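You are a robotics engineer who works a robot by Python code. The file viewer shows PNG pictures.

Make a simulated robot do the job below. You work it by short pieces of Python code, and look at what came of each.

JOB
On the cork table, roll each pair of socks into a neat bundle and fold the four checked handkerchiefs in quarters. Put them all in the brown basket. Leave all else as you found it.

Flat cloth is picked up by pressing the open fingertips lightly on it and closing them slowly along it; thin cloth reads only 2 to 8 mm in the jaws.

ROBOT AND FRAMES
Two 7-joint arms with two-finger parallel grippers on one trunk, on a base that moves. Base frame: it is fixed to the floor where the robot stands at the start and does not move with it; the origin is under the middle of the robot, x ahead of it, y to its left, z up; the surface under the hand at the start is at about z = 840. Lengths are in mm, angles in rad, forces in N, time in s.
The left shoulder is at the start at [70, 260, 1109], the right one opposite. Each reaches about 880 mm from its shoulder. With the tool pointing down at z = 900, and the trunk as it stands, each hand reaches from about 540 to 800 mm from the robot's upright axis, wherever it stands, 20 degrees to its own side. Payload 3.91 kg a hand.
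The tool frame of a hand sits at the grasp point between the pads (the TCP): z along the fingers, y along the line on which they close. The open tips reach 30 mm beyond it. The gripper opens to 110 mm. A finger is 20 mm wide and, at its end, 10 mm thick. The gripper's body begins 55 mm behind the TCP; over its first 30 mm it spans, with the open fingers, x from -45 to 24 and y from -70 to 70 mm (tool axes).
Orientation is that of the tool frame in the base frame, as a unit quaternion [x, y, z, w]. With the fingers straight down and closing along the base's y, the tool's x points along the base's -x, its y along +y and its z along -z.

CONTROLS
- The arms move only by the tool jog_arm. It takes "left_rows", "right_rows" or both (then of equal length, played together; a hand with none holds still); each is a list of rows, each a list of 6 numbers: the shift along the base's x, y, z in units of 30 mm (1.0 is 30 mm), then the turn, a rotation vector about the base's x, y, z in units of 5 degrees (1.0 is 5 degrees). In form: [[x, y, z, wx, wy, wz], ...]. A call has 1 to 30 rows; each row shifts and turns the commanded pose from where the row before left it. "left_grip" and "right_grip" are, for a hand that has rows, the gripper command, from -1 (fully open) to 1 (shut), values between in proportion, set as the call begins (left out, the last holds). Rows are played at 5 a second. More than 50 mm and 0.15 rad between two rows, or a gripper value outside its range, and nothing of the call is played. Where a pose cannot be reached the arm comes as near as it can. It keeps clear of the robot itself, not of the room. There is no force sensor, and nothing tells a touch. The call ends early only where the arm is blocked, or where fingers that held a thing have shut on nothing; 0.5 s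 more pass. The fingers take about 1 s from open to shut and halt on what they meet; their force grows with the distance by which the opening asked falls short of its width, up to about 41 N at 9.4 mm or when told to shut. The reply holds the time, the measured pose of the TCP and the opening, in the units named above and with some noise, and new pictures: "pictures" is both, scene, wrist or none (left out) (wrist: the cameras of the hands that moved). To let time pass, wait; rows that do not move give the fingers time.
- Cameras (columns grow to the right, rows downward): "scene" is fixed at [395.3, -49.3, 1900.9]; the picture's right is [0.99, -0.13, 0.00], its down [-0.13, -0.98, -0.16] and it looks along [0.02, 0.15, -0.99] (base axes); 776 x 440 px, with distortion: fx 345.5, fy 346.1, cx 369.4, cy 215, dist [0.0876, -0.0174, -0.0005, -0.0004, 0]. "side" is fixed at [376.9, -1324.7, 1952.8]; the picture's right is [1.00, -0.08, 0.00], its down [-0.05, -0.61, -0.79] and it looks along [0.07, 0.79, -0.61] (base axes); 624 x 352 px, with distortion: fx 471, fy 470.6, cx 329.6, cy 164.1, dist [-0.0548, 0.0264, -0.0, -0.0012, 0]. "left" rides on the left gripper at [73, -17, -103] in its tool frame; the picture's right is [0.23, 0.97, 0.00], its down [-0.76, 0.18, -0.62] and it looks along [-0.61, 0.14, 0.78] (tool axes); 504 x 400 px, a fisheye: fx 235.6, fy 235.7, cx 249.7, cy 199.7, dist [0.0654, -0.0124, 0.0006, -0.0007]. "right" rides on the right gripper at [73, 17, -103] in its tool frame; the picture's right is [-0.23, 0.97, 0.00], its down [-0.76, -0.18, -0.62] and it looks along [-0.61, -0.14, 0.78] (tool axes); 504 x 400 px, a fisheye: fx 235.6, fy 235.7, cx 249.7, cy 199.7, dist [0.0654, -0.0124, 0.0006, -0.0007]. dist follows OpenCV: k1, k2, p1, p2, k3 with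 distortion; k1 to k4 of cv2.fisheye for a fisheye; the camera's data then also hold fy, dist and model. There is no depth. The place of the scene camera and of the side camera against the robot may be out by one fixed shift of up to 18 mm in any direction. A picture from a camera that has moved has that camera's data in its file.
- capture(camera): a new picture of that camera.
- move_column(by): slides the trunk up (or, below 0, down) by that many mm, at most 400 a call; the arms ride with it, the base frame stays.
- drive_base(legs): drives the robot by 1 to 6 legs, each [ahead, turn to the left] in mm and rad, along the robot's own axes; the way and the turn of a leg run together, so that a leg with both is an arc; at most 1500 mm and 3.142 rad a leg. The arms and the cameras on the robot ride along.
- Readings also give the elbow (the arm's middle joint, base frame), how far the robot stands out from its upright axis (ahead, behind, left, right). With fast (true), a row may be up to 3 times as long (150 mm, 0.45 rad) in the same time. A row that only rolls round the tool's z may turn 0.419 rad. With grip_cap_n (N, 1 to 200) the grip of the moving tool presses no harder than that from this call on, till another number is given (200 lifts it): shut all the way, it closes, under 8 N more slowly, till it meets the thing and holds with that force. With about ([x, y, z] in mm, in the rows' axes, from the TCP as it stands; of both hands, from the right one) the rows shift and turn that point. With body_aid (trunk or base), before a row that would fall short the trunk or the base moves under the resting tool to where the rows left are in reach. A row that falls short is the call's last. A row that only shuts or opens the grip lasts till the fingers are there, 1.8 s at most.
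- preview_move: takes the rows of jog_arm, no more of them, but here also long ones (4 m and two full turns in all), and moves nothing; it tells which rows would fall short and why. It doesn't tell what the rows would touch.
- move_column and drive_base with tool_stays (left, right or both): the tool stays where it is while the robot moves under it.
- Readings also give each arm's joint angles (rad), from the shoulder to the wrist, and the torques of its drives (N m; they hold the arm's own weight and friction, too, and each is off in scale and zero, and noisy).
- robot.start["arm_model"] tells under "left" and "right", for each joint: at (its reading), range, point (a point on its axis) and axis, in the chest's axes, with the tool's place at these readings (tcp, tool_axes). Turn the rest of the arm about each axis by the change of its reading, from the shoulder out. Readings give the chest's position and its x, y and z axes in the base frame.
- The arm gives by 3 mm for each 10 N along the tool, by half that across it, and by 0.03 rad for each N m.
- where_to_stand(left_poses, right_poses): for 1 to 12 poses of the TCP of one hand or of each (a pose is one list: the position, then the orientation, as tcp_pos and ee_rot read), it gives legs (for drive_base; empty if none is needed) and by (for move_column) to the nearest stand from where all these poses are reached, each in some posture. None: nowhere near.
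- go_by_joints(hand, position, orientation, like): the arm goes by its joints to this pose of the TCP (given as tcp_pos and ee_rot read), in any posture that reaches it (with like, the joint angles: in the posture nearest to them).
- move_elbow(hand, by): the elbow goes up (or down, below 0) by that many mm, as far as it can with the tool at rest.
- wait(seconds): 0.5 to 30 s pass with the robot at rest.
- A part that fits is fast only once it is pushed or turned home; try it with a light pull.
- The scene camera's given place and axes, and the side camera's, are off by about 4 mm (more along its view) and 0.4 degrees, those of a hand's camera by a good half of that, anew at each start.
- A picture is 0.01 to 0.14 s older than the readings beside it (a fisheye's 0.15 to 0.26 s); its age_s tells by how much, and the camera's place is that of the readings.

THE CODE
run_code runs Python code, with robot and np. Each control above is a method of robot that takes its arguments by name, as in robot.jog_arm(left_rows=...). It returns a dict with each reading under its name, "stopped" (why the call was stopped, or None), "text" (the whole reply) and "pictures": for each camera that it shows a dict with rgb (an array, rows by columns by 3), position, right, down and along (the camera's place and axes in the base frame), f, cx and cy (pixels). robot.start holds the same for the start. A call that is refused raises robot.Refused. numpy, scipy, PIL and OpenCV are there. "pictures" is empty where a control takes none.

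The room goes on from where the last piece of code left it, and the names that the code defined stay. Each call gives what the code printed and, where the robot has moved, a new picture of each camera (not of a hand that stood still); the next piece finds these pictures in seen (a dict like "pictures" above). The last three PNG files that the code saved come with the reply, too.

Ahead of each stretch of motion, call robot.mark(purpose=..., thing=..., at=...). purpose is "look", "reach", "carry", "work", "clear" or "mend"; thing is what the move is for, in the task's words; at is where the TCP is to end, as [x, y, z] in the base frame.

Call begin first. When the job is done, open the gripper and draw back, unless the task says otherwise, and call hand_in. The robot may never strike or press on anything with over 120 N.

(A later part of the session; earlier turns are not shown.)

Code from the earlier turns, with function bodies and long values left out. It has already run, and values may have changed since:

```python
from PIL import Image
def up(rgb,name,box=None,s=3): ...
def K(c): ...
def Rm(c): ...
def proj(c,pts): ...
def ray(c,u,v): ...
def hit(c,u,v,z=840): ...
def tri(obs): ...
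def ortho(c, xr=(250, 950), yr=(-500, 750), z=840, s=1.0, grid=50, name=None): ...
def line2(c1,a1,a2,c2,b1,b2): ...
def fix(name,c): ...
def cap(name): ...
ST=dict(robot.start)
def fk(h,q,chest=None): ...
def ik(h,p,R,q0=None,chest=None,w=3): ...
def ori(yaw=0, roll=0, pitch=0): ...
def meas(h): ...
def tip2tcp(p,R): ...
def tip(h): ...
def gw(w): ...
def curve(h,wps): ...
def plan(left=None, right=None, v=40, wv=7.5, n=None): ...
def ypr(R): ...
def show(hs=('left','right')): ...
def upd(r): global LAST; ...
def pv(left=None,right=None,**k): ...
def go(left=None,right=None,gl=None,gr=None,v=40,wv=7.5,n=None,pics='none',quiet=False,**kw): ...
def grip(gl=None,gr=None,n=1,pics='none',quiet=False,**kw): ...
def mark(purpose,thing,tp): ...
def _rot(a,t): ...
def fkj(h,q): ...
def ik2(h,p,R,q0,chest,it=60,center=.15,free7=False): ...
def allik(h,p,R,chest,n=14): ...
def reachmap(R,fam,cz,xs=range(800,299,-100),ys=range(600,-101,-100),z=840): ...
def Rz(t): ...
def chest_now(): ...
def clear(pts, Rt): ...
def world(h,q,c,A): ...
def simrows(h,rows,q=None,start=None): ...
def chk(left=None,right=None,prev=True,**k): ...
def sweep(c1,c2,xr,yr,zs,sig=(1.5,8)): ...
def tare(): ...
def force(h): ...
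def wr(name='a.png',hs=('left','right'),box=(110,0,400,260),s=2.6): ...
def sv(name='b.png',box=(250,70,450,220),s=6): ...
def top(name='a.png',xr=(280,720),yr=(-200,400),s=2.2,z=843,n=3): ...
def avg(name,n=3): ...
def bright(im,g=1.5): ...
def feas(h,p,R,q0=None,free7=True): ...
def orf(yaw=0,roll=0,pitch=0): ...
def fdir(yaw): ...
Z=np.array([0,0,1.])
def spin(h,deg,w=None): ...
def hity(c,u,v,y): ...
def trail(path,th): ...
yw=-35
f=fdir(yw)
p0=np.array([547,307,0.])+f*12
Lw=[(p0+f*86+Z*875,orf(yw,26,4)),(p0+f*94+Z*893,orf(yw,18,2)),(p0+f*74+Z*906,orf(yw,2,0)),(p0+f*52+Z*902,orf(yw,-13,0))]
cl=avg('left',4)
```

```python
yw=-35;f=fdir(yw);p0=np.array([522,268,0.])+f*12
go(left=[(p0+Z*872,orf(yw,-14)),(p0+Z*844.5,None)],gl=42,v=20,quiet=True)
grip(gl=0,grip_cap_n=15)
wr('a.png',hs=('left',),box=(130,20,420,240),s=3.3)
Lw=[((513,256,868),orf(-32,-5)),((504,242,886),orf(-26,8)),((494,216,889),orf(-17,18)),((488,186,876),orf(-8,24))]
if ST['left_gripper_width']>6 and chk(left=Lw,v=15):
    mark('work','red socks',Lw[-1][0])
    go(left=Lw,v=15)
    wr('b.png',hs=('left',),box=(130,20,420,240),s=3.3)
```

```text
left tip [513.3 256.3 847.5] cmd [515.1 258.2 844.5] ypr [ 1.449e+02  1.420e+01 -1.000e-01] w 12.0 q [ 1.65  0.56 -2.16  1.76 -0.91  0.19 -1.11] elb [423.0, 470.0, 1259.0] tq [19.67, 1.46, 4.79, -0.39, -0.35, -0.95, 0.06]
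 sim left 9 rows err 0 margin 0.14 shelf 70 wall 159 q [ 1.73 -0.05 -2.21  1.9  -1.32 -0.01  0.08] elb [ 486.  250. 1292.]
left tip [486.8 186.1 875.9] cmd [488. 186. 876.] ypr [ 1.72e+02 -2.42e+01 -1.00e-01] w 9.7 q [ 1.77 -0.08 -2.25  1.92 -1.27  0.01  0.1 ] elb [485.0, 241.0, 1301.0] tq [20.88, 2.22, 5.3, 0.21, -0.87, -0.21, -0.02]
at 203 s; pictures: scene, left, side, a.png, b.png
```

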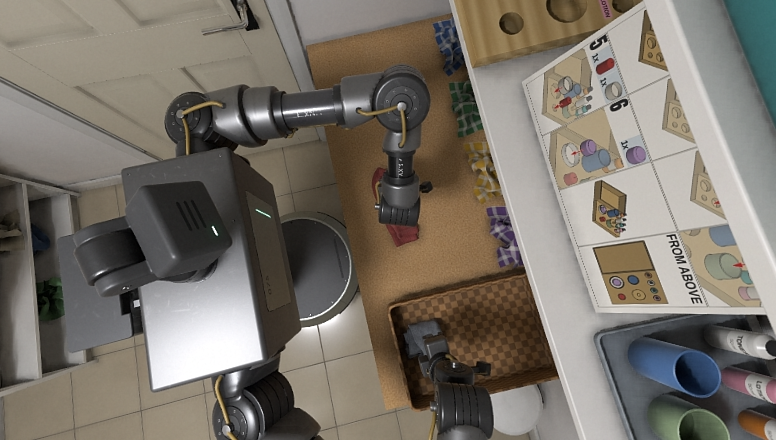

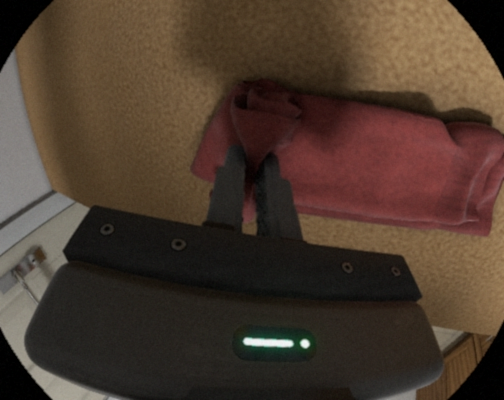

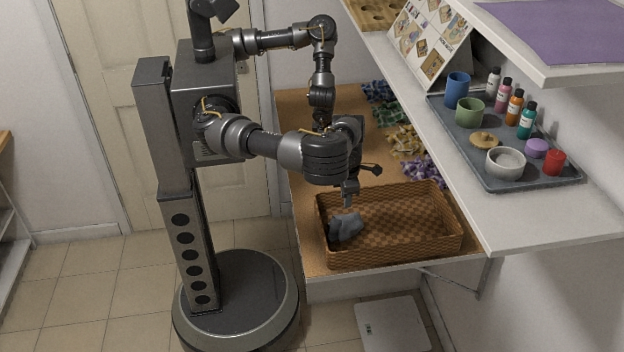

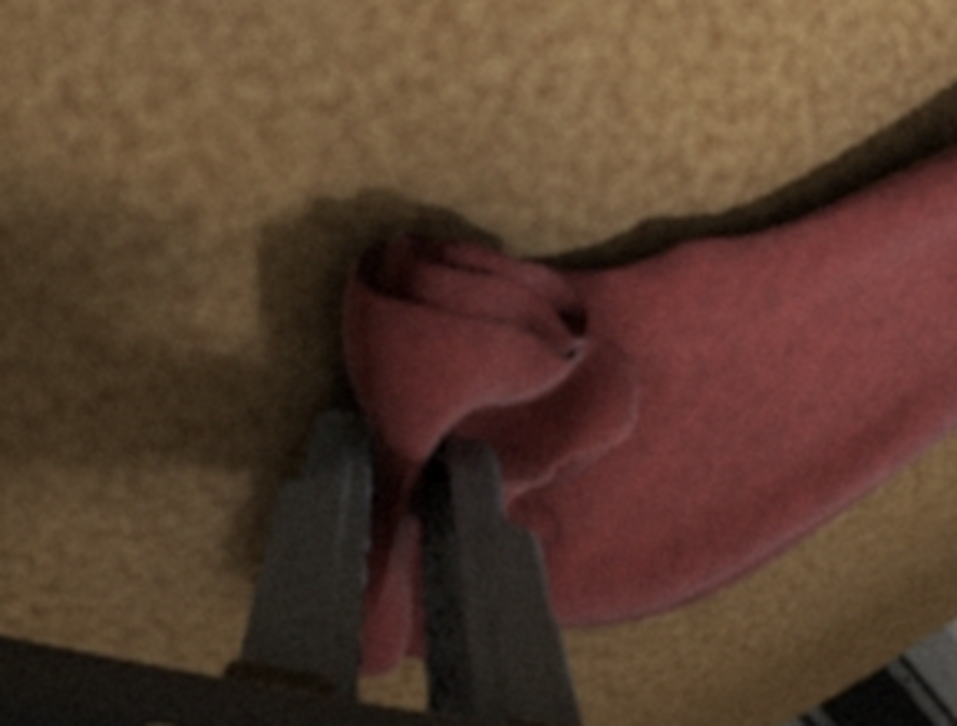

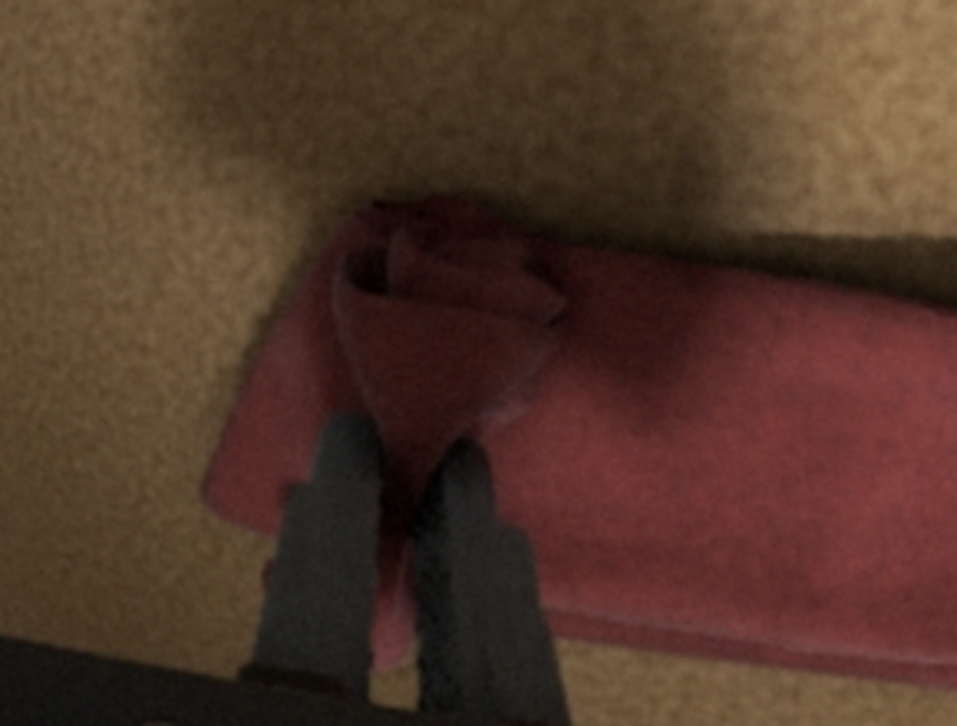

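```python
go(left=[((488,172,873),orf(-3,23))],v=12,quiet=True)
grip(gl=23,quiet=True)
Lw=[((488,154,879),orf(-2,19)),((488,148,898),orf(-2,12)),((488,175,912),orf(-4,-2)),((490,205,906),orf(-10,-14))]
if chk(left=Lw,v=25):
    mark('reach','red socks',Lw[-1][0])
    go(left=Lw[:1],v=15,quiet=True);go(left=Lw[1:],gl=48)
cl=avg('left',4);up(bright(cl['rgb'],1.5),'a.png',(130,20,430,250),3.5)
Image.fromarray(bright(ortho(cl,(400,600),(20,300),858,4,grid=20),1.5)).save('b.png')
top('c.png',xr=(380,640),yr=(-60,360),s=3,z=852);
```

```text
sim left 7 rows err 0 margin 0.22 shelf 72 wall 156 q [ 1.78  0.56 -2.12  2.05 -0.88  0.07 -0.42] elb [ 419.  469. 1300.]
left tip [488.8 204.6 905.6] cmd [490. 205. 906.] ypr [170.1  14.1   0. ] w 47.6 q [ 1.76  0.57 -2.11  2.05 -0.89  0.06 -0.43] elb [419.0, 471.0, 1298.0] tq [20.64, 0.57, 7.71, 0.99, 0.66, -0.09, 0.04]
at 208 s; pictures: scene, left, side, a.png, b.png, c.png
```

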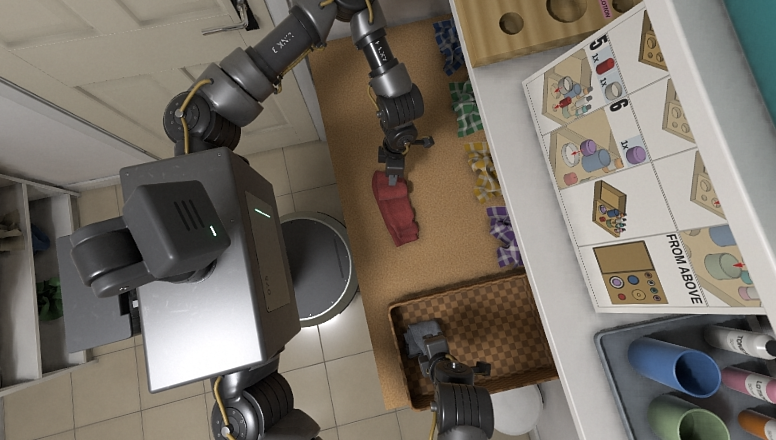

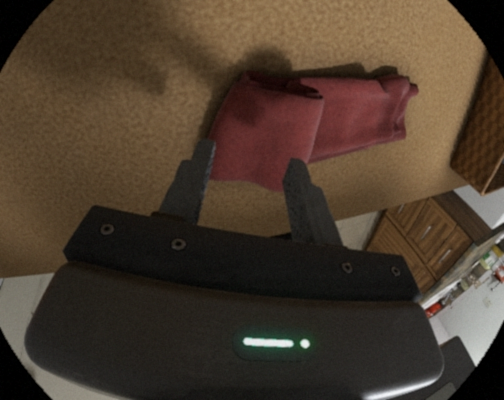

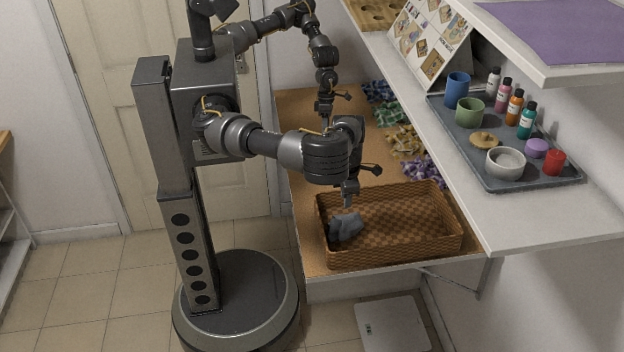

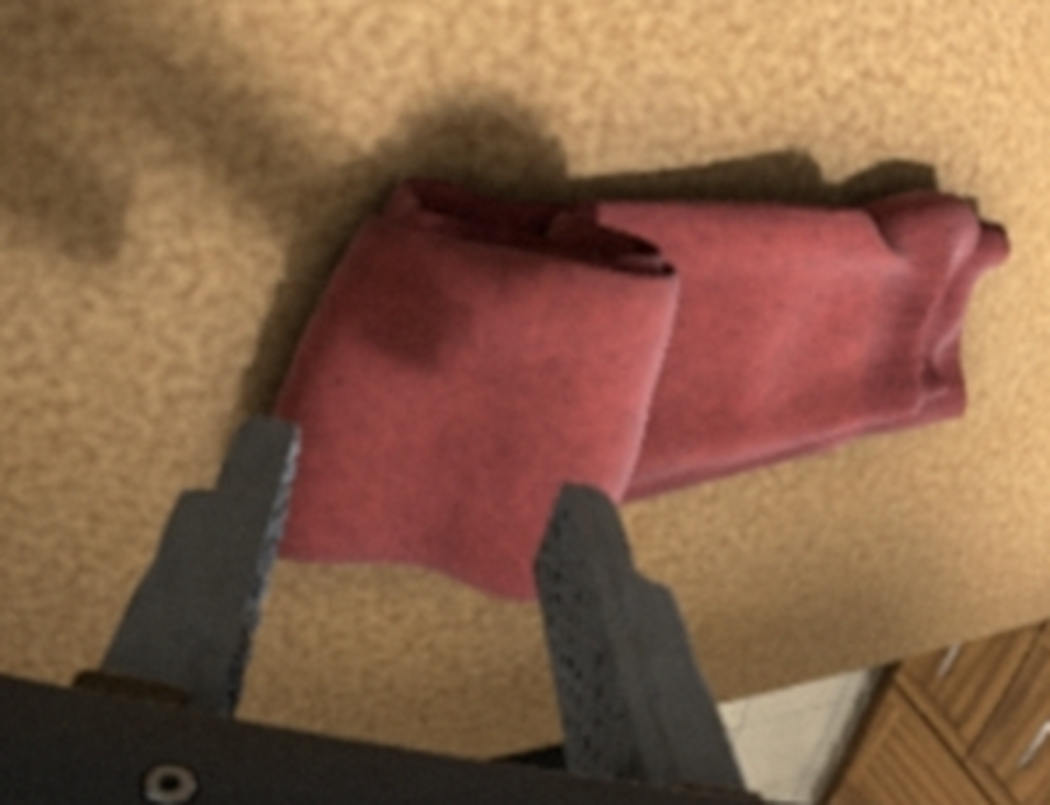

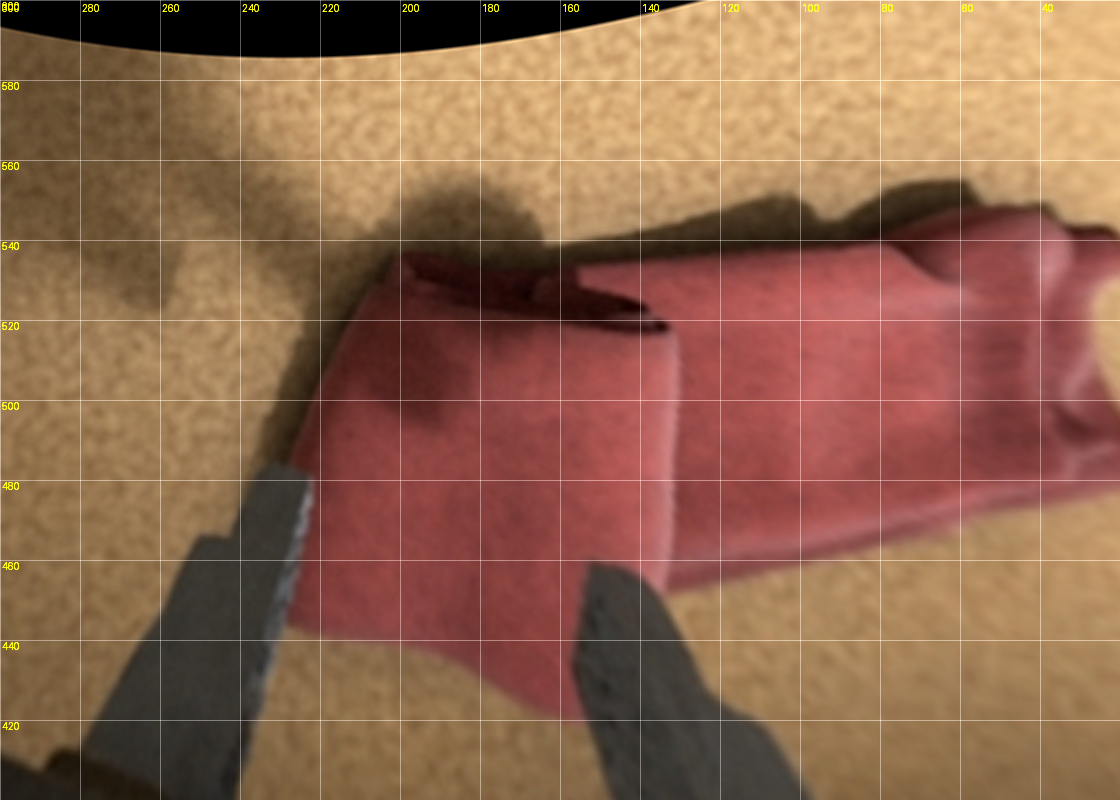

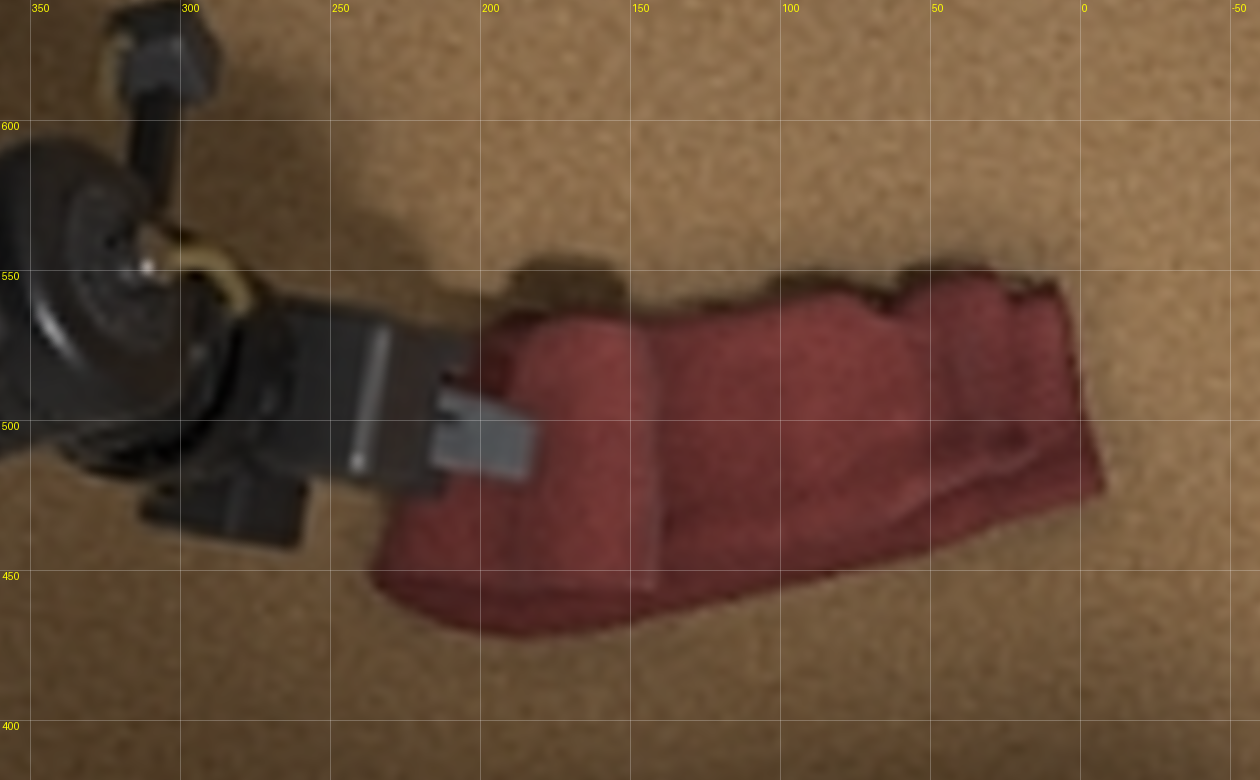

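```python
yw=-10;f=fdir(yw);p0=np.array([484,201,0.])
go(left=[(p0+Z*880,orf(yw,-13)),(p0+Z*846,None)],gl=62,v=20,quiet=True)
grip(gl=0,grip_cap_n=18)
wr('a.png',hs=('left',),box=(130,20,420,240),s=3.3)
Lw=[((484,198,870),orf(-8,-5)),((485,180,892),orf(-2,6)),((489,148,896),orf(5,14)),((494,112,880),orf(10,19))]
if ST['left_gripper_width']>6 and chk(left=Lw,v=15):
    mark('work','red socks',Lw[-1][0])
    go(left=Lw,v=15)
    wr('b.png',hs=('left',),box=(130,20,420,240),s=3.3)
```

```text
left tip [482.9 200.7 847.3] cmd [484. 201. 846.] ypr [169.8  13.4  -0. ] w 6.9 q [ 1.64  0.53 -2.15  1.98 -0.84 -0.05 -0.48] elb [431.0, 459.0, 1256.0] tq [19.7, 0.37, 6.25, 0.58, 0.33, -0.36, 0.01]
 sim left 10 rows err 0 margin 0.21 shelf 72 wall 179 q [ 1.74 -0.16 -2.17  1.71 -1.25  0.2   0.29] elb [ 483.  210. 1296.]
left tip [493.1 112.4 879.1] cmd [494. 112. 880.] ypr [-1.701e+02 -1.910e+01  1.000e-01] w 6.9 q [ 1.72 -0.15 -2.14  1.7  -1.29  0.18  0.28] elb [485.0, 213.0, 1289.0] tq [22.43, 2.23, 6.15, 0.06, -0.52, -0.13, 0.07]
at 216 s; pictures: scene, left, side, a.png, b.png
```

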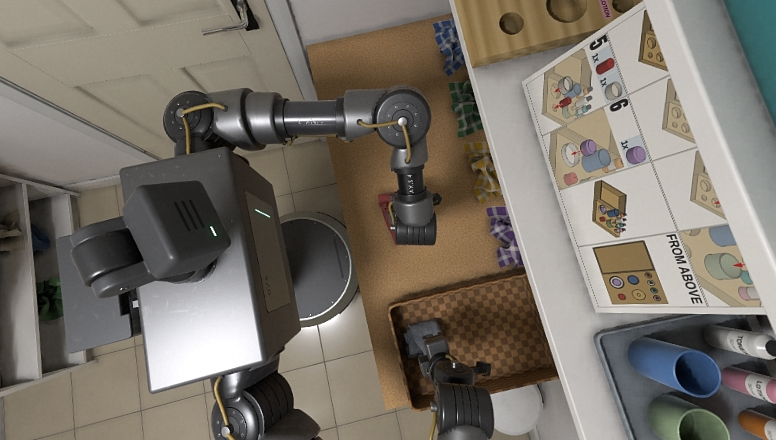

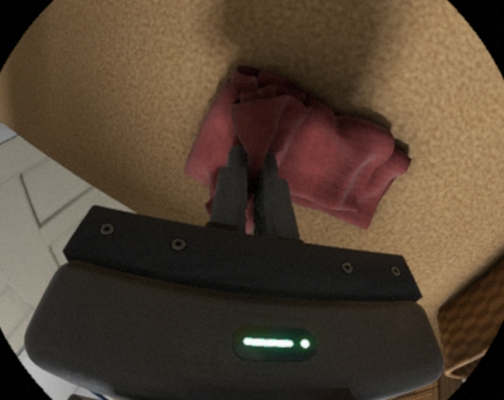

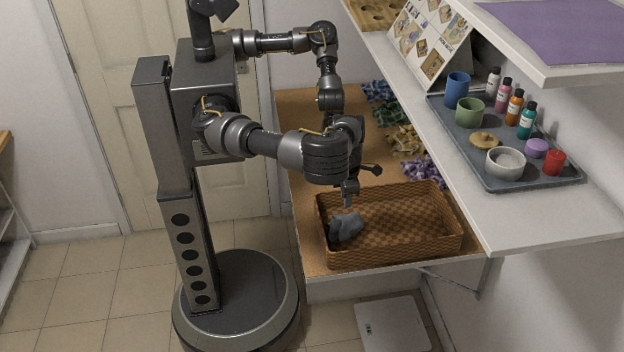

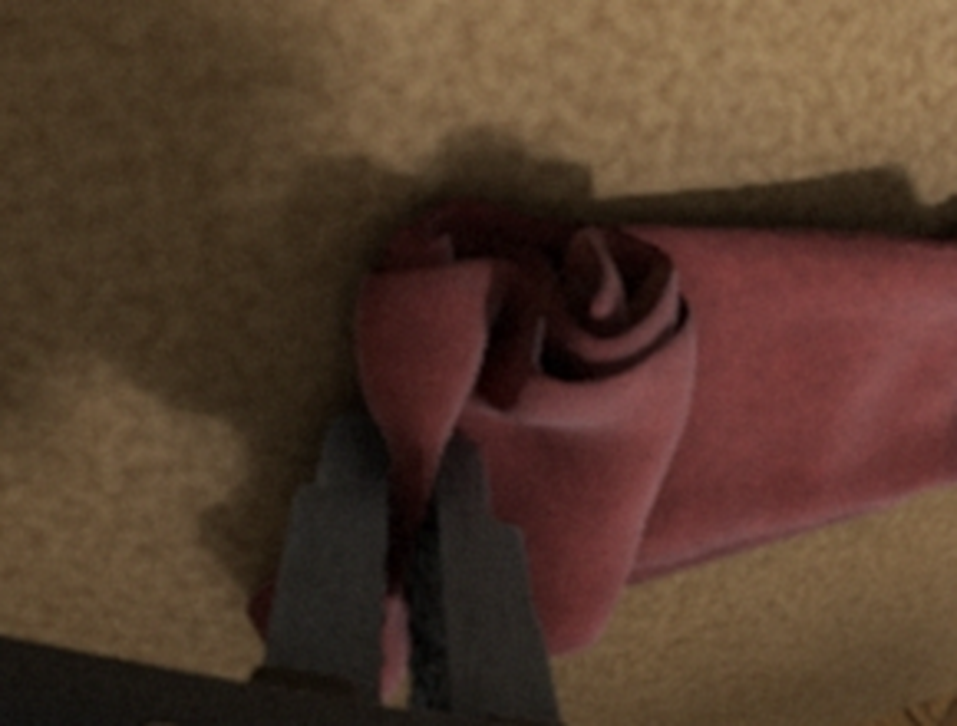

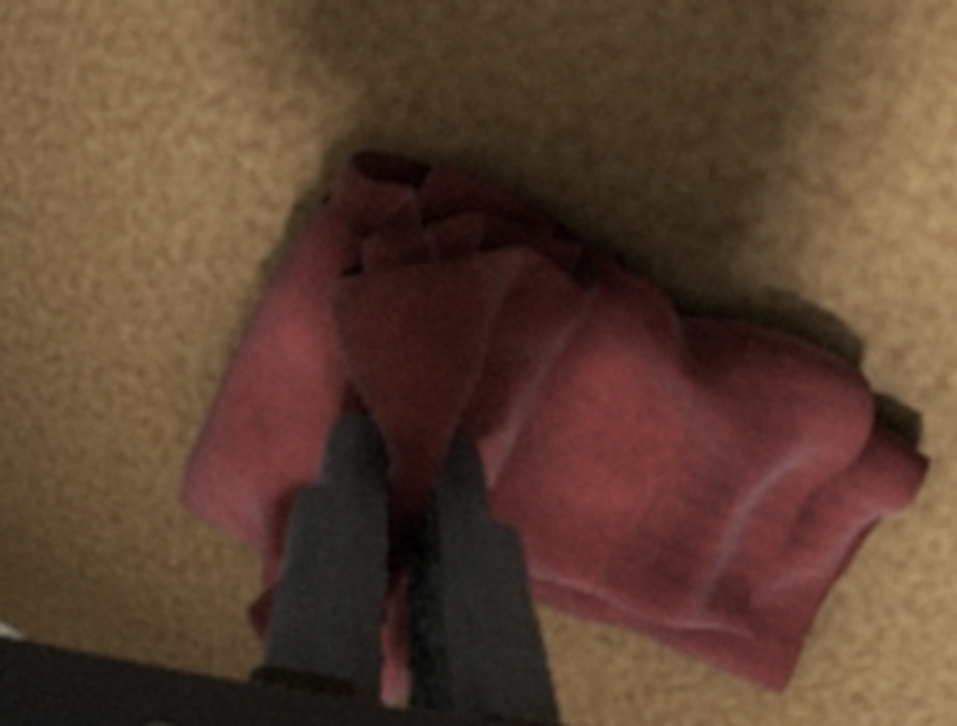

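```python
cl=avg('left',4);Image.fromarray(bright(ortho(cl,(400,600),(-40,240),858,4,grid=20),1.7)).save('b.png')
up(bright(cl['rgb'],2.2),'a.png',(170,50,350,230),6)
top('c.png',xr=(380,640),yr=(-60,300),s=3,z=852);
```

```text
at 217 s; pictures: b.png, a.png, c.png
```

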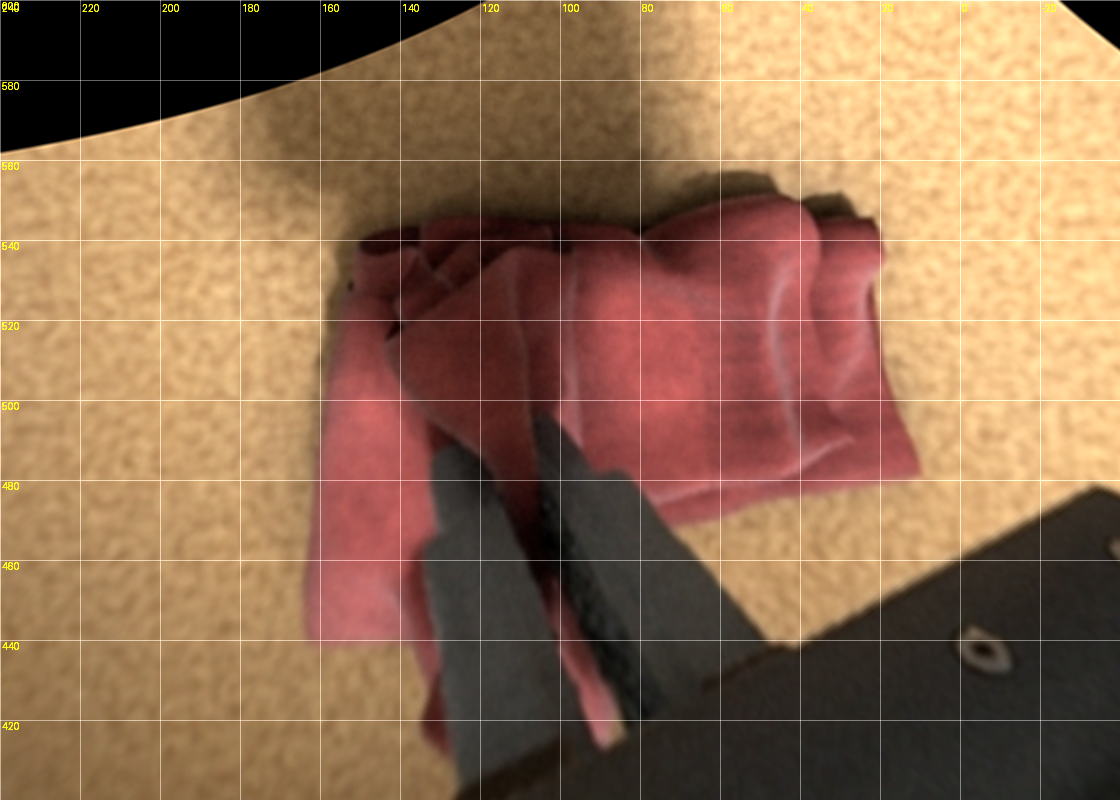

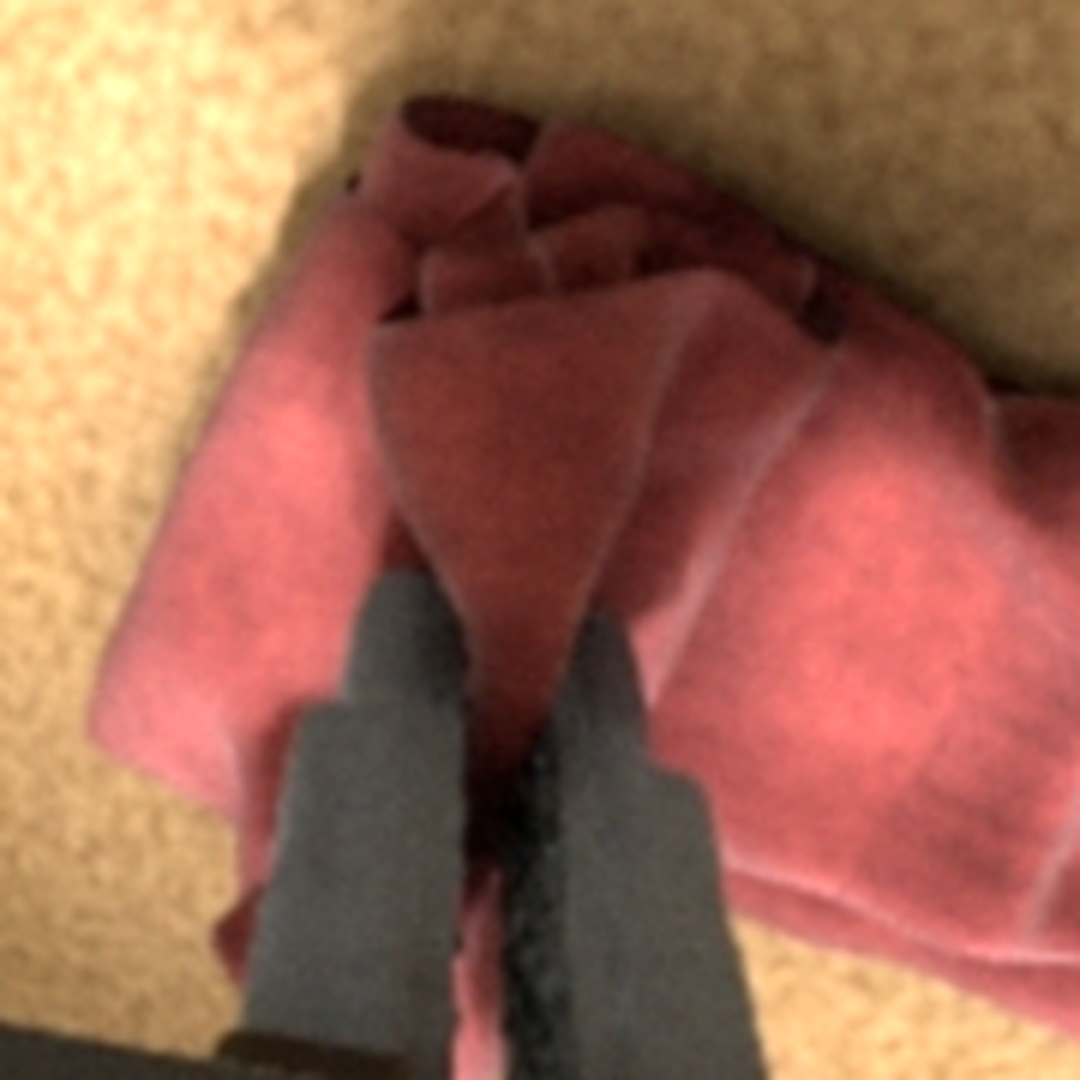

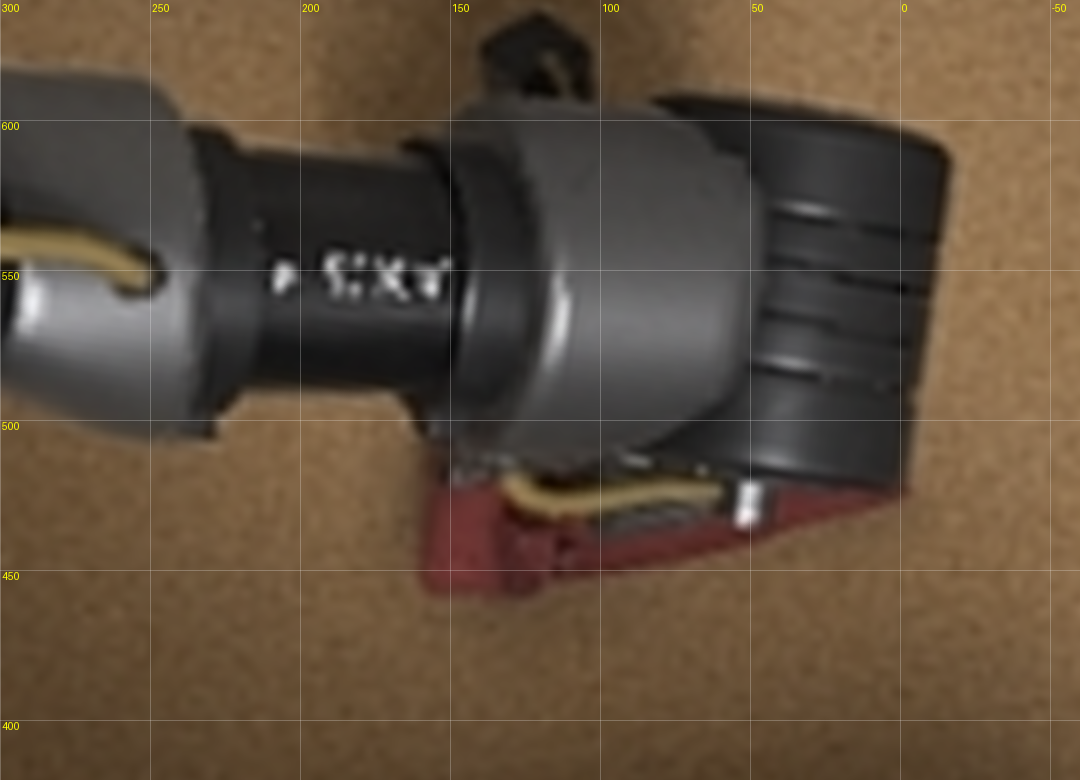

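```python
go(left=[((498,92,873),orf(10,18))],v=12,quiet=True)
grip(gl=22,quiet=True)
Lw=[((500,78,879),orf(10,15)),((501,74,900),orf(10,9)),((497,100,916),orf(6,-3)),((493,128,910),orf(2,-15))]
if chk(left=Lw,v=25):
    mark('reach','red socks',Lw[-1][0])
    go(left=Lw[:1],v=15,quiet=True);go(left=Lw[1:],gl=54)
cl=avg('left',4);up(bright(cl['rgb'],1.5),'a.png',(130,20,430,250),3.5)
Image.fromarray(bright(ortho(cl,(400,600),(-40,240),860,4,grid=20),1.5)).save('b.png')
top('c.png',xr=(380,640),yr=(-60,300),s=3,z=855);
```

```text
sim left 6 rows err 0 margin 0.21 shelf 71 wall 212 q [ 1.72  0.4  -2.02  2.05 -0.9  -0.04 -0.05] elb [ 452.  416. 1291.]
left tip [491.6 127.9 909.6] cmd [493. 128. 910.] ypr [-177.9   14.7   -0.2] w 53.8 q [ 1.71  0.41 -2.    2.06 -0.92 -0.05 -0.04] elb [452.0, 416.0, 1287.0] tq [21.27, 0.37, 7.93, 0.49, 0.68, -0.11, -0.05]
at 222 s; pictures: scene, left, side, a.png, b.png, c.png
```

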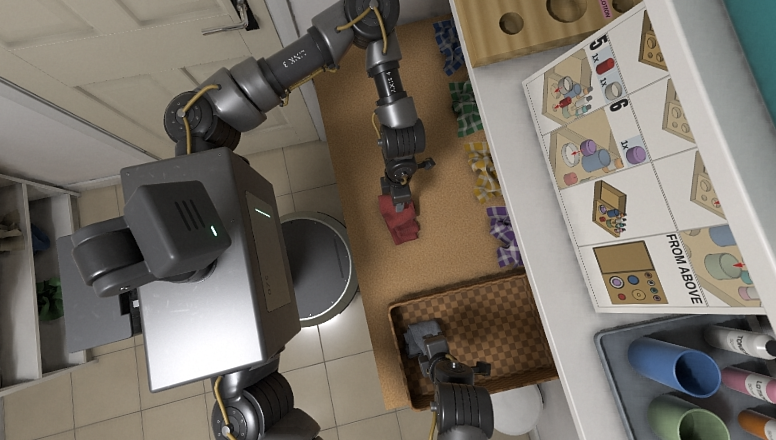

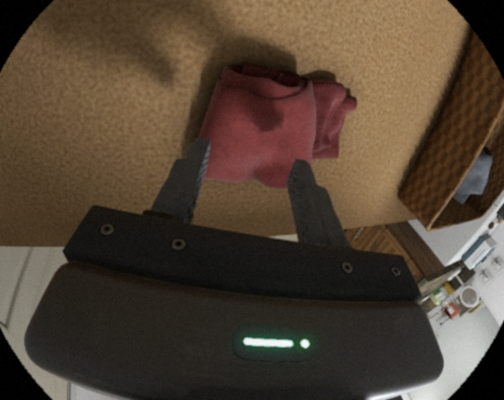

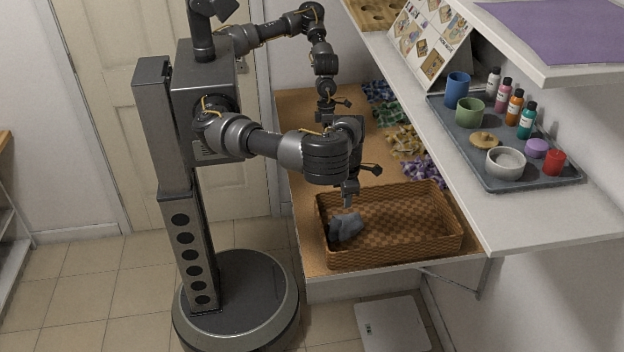

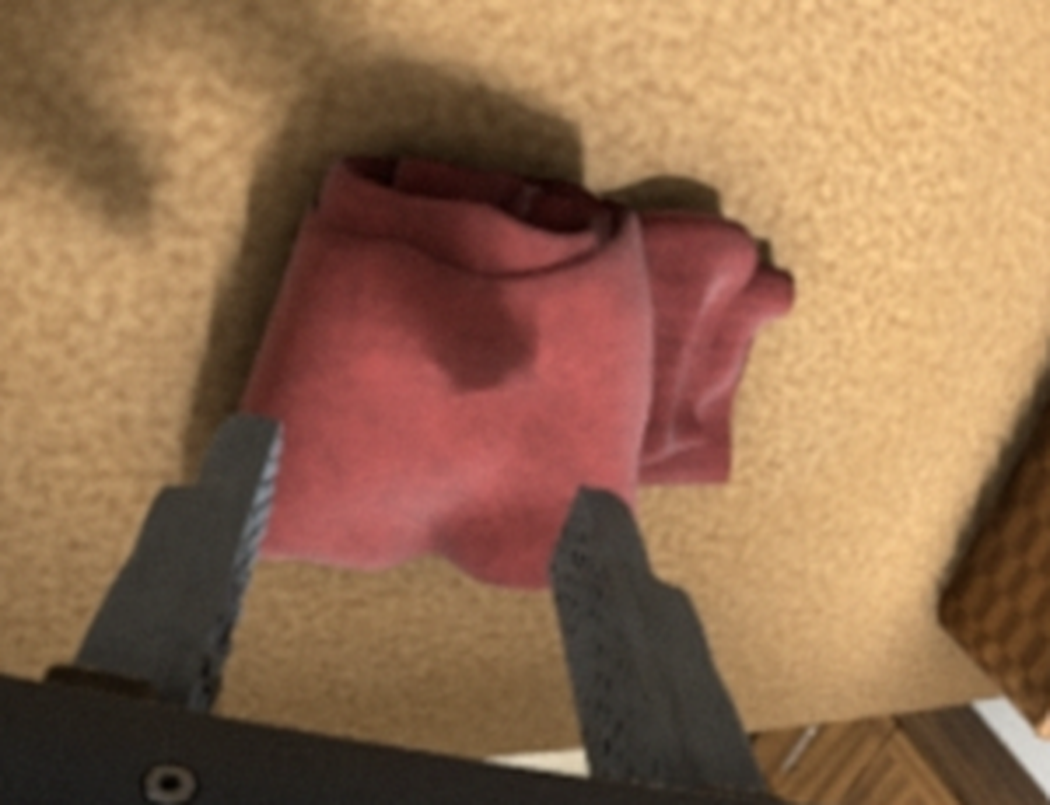

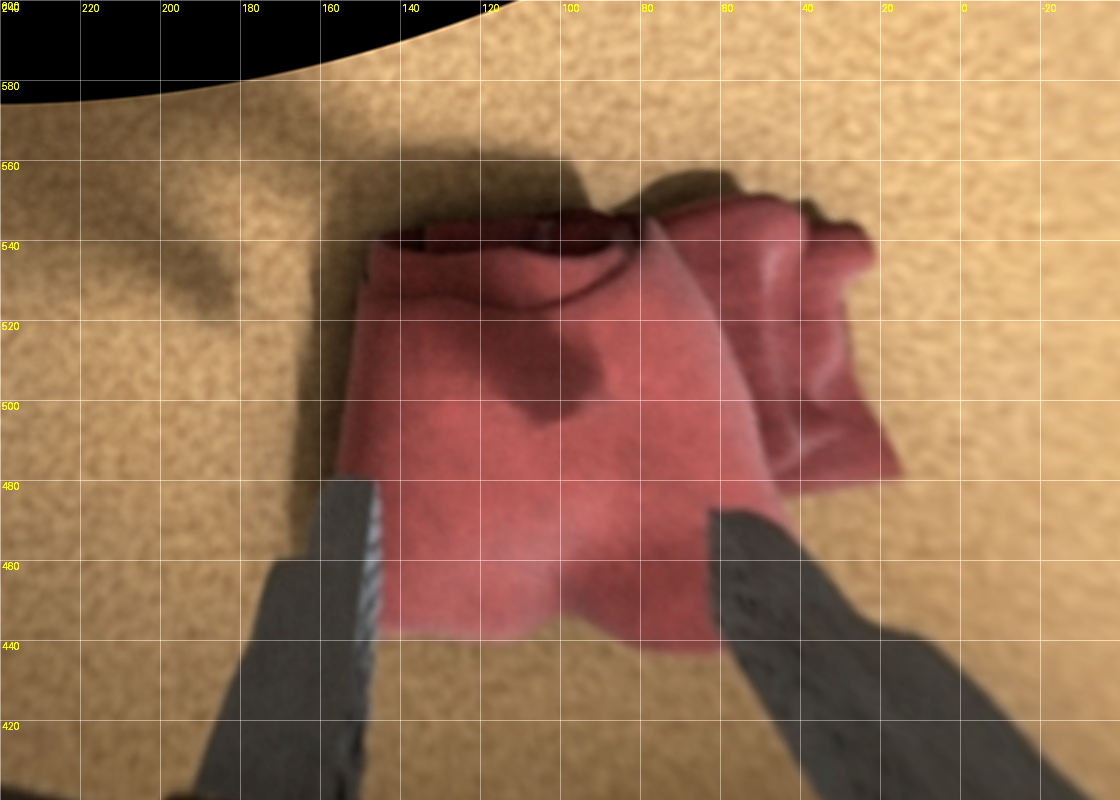

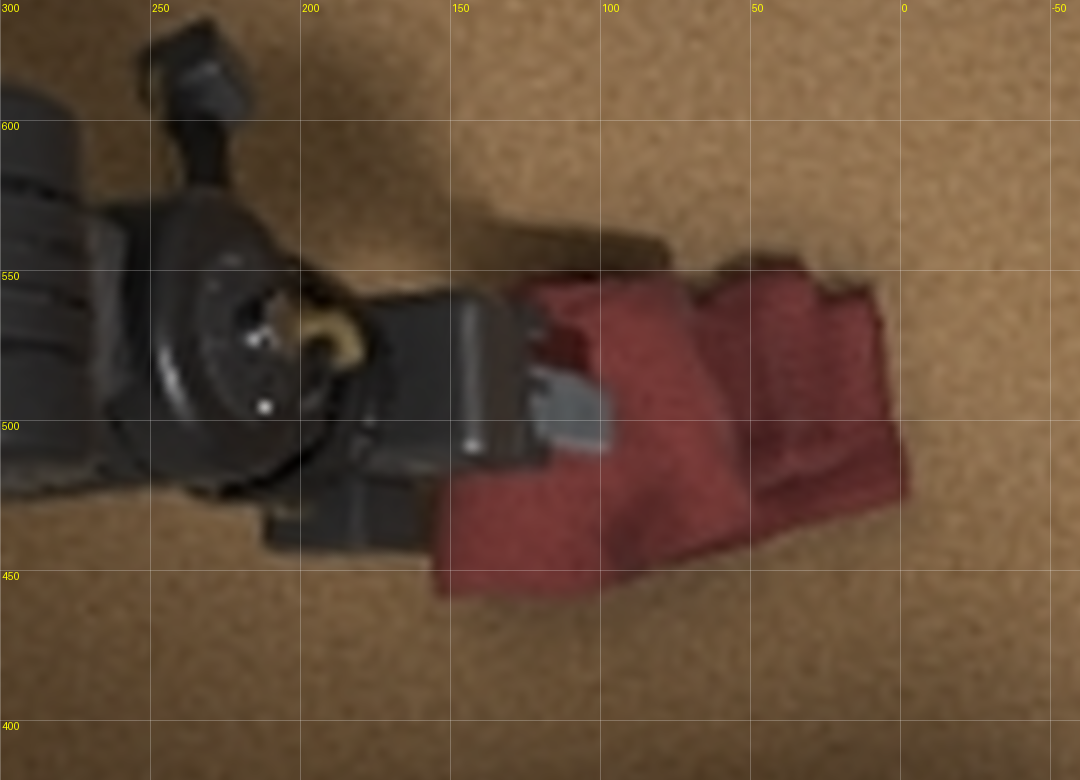

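```python
yw=0;p0=np.array([493,134,0.])
go(left=[(p0+Z*885,orf(yw,-16)),(p0+Z*848,None)],gl=56,v=20,quiet=True)
grip(gl=0,grip_cap_n=16)
wr('a.png',hs=('left',),box=(130,20,420,240),s=3.3)
Lw=[((493,132,874),orf(1,-8)),((495,114,898),orf(4,2)),((499,82,902),orf(8,9)),((504,50,884),orf(10,14))]
if ST['left_gripper_width']>6 and chk(left=Lw,v=15):
    mark('work','red socks',Lw[-1][0])
    go(left=Lw,v=15)
    cl=avg('left',4);up(bright(cl['rgb'],1.7),'b.png',(130,20,420,240),3.3)
    Image.fromarray(bright(ortho(cl,(400,600),(-60,200),860,4,grid=20),1.6)).save('c.png')
```

```text
left tip [492.1 131.1 851.2] cmd [493. 134. 848.] ypr [-179.8   16.4    0. ] w 16.0 q [ 1.59  0.42 -2.05  1.97 -0.84 -0.11 -0.2 ] elb [451.0, 422.0, 1240.0] tq [18.25, 1.79, 3.08, 0.7, -1.42, -0.19, 0.06]
 sim left 10 rows err 0 margin 0.17 shelf 71 wall 219 q [ 1.74 -0.23 -2.11  1.6  -1.23  0.23  0.28] elb [ 479.  181. 1293.]
left tip [502.7  49.5 883.9] cmd [504.  50. 884.] ypr [-1.70e+02 -1.42e+01  1.00e-01] w 12.6 q [ 1.71 -0.22 -2.08  1.58 -1.27  0.2   0.27] elb [481.0, 184.0, 1286.0] tq [21.66, 2.3, 6.45, -0.33, -0.45, -0.15, 0.08]
at 230 s; pictures: scene, left, side, a.png, b.png, c.png
```

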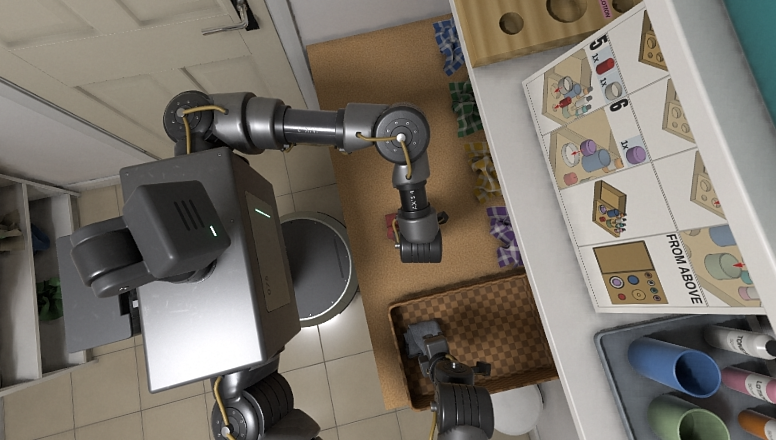

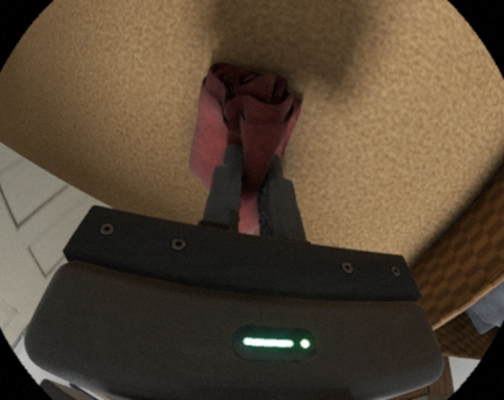

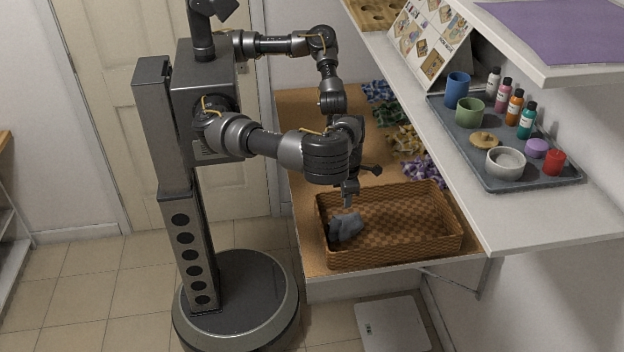

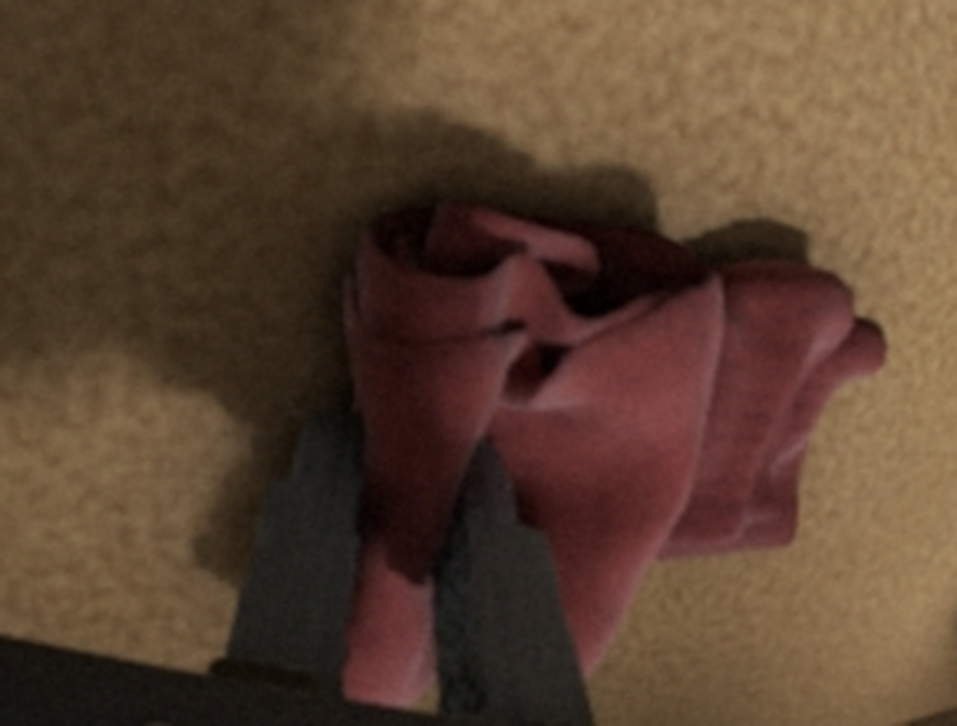

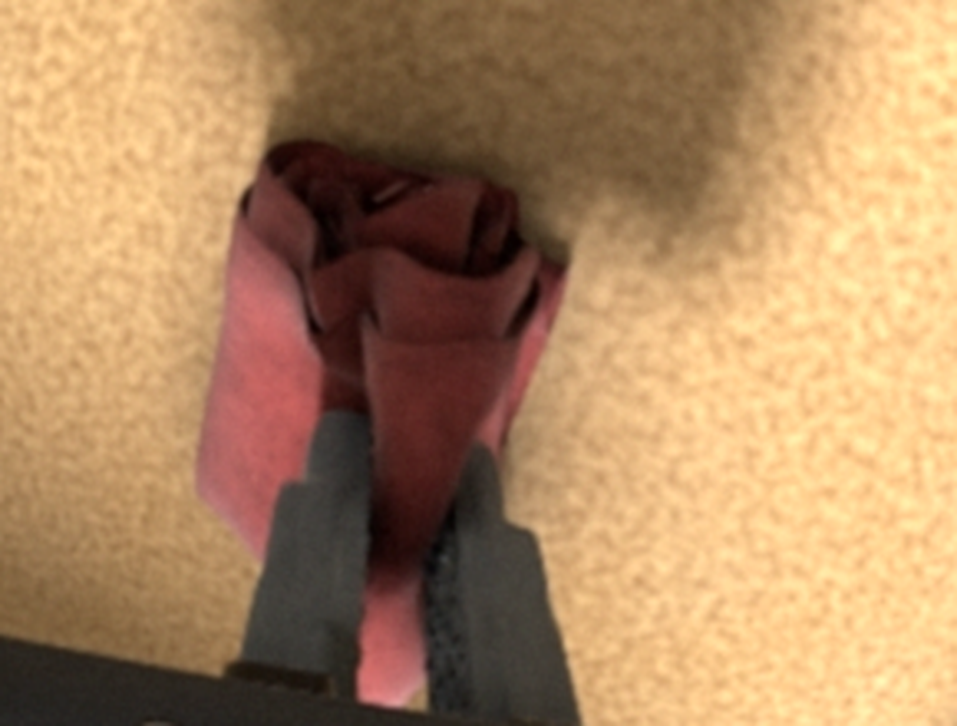

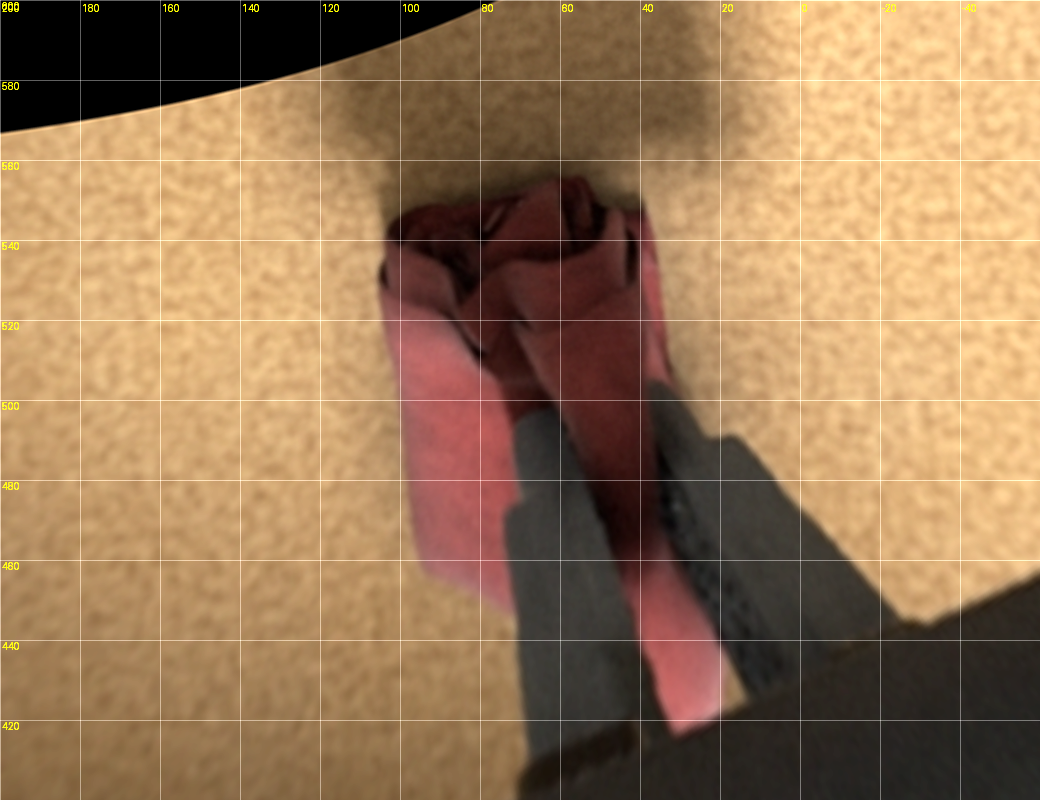

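```python
go(left=[((506,36,878),orf(10,13))],v=12,quiet=True)
mark('clear','red sock bundle',(520,260,940))
grip(gl=28,quiet=True)
go(left=[((508,26,890),orf(10,10))],v=15,quiet=True)
Lw=[((508,26,920),orf(10,3)),((515,130,945),orf(-5,-12)),((525,250,945),orf(-20,-25))]
Rw=[((516,-255,968),None),((512,-110,965),orf(9,5)),((503,45,925),orf(10,0))]
if chk(left=Lw,right=Rw):
    mark('reach','red sock bundle',(500,55,845))
    go(left=Lw,right=Rw,gr=100)
cr=avg('right',4);up(bright(cr['rgb'],1.5),'a.png',(100,20,420,250),3.5)
Image.fromarray(bright(ortho(cr,(400,600),(-60,160),862,4,grid=20),1.5)).save('b.png')
cl=avg('left',4);up(bright(cl['rgb'],1.5),'c.png',(250,0,470,170),5)
```

```text
sim left 10 rows err 0 margin 0.25 shelf 35 wall 114 q [ 1.8   0.7  -2.08  1.81 -0.9   0.43 -0.87] elb [ 388.  508. 1304.]
 sim right 10 rows err 0 margin 0.28 shelf 62 wall 570 q [ 1.8  -0.07 -1.99  1.77 -1.1   0.13  0.19] elb [ 526. -168. 1321.]
left tip [524.2 249.8 944.8] cmd [525. 250. 945.] ypr [160.1  24.8  -0.2] w 28.7 q [ 1.78  0.7  -2.05  1.82 -0.92  0.42 -0.87] elb [387.0, 511.0, 1300.0] tq [21.95, -0.16, 7.35, 0.22, 0.49, 0.08, 0.0]
right tip [503.   44.7 924.4] cmd [503.  45. 925.] ypr [-1.702e+02  1.000e-01  0.000e+00] w 99.7 q [ 1.76 -0.06 -1.95  1.77 -1.16  0.12  0.18] elb [528.0, -172.0, 1311.0] tq [16.29, 2.49, 2.94, -1.71, -0.25, 0.13, -0.03]
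at 237 s; pictures: scene, right, left, side, a.png, b.png, c.png
```

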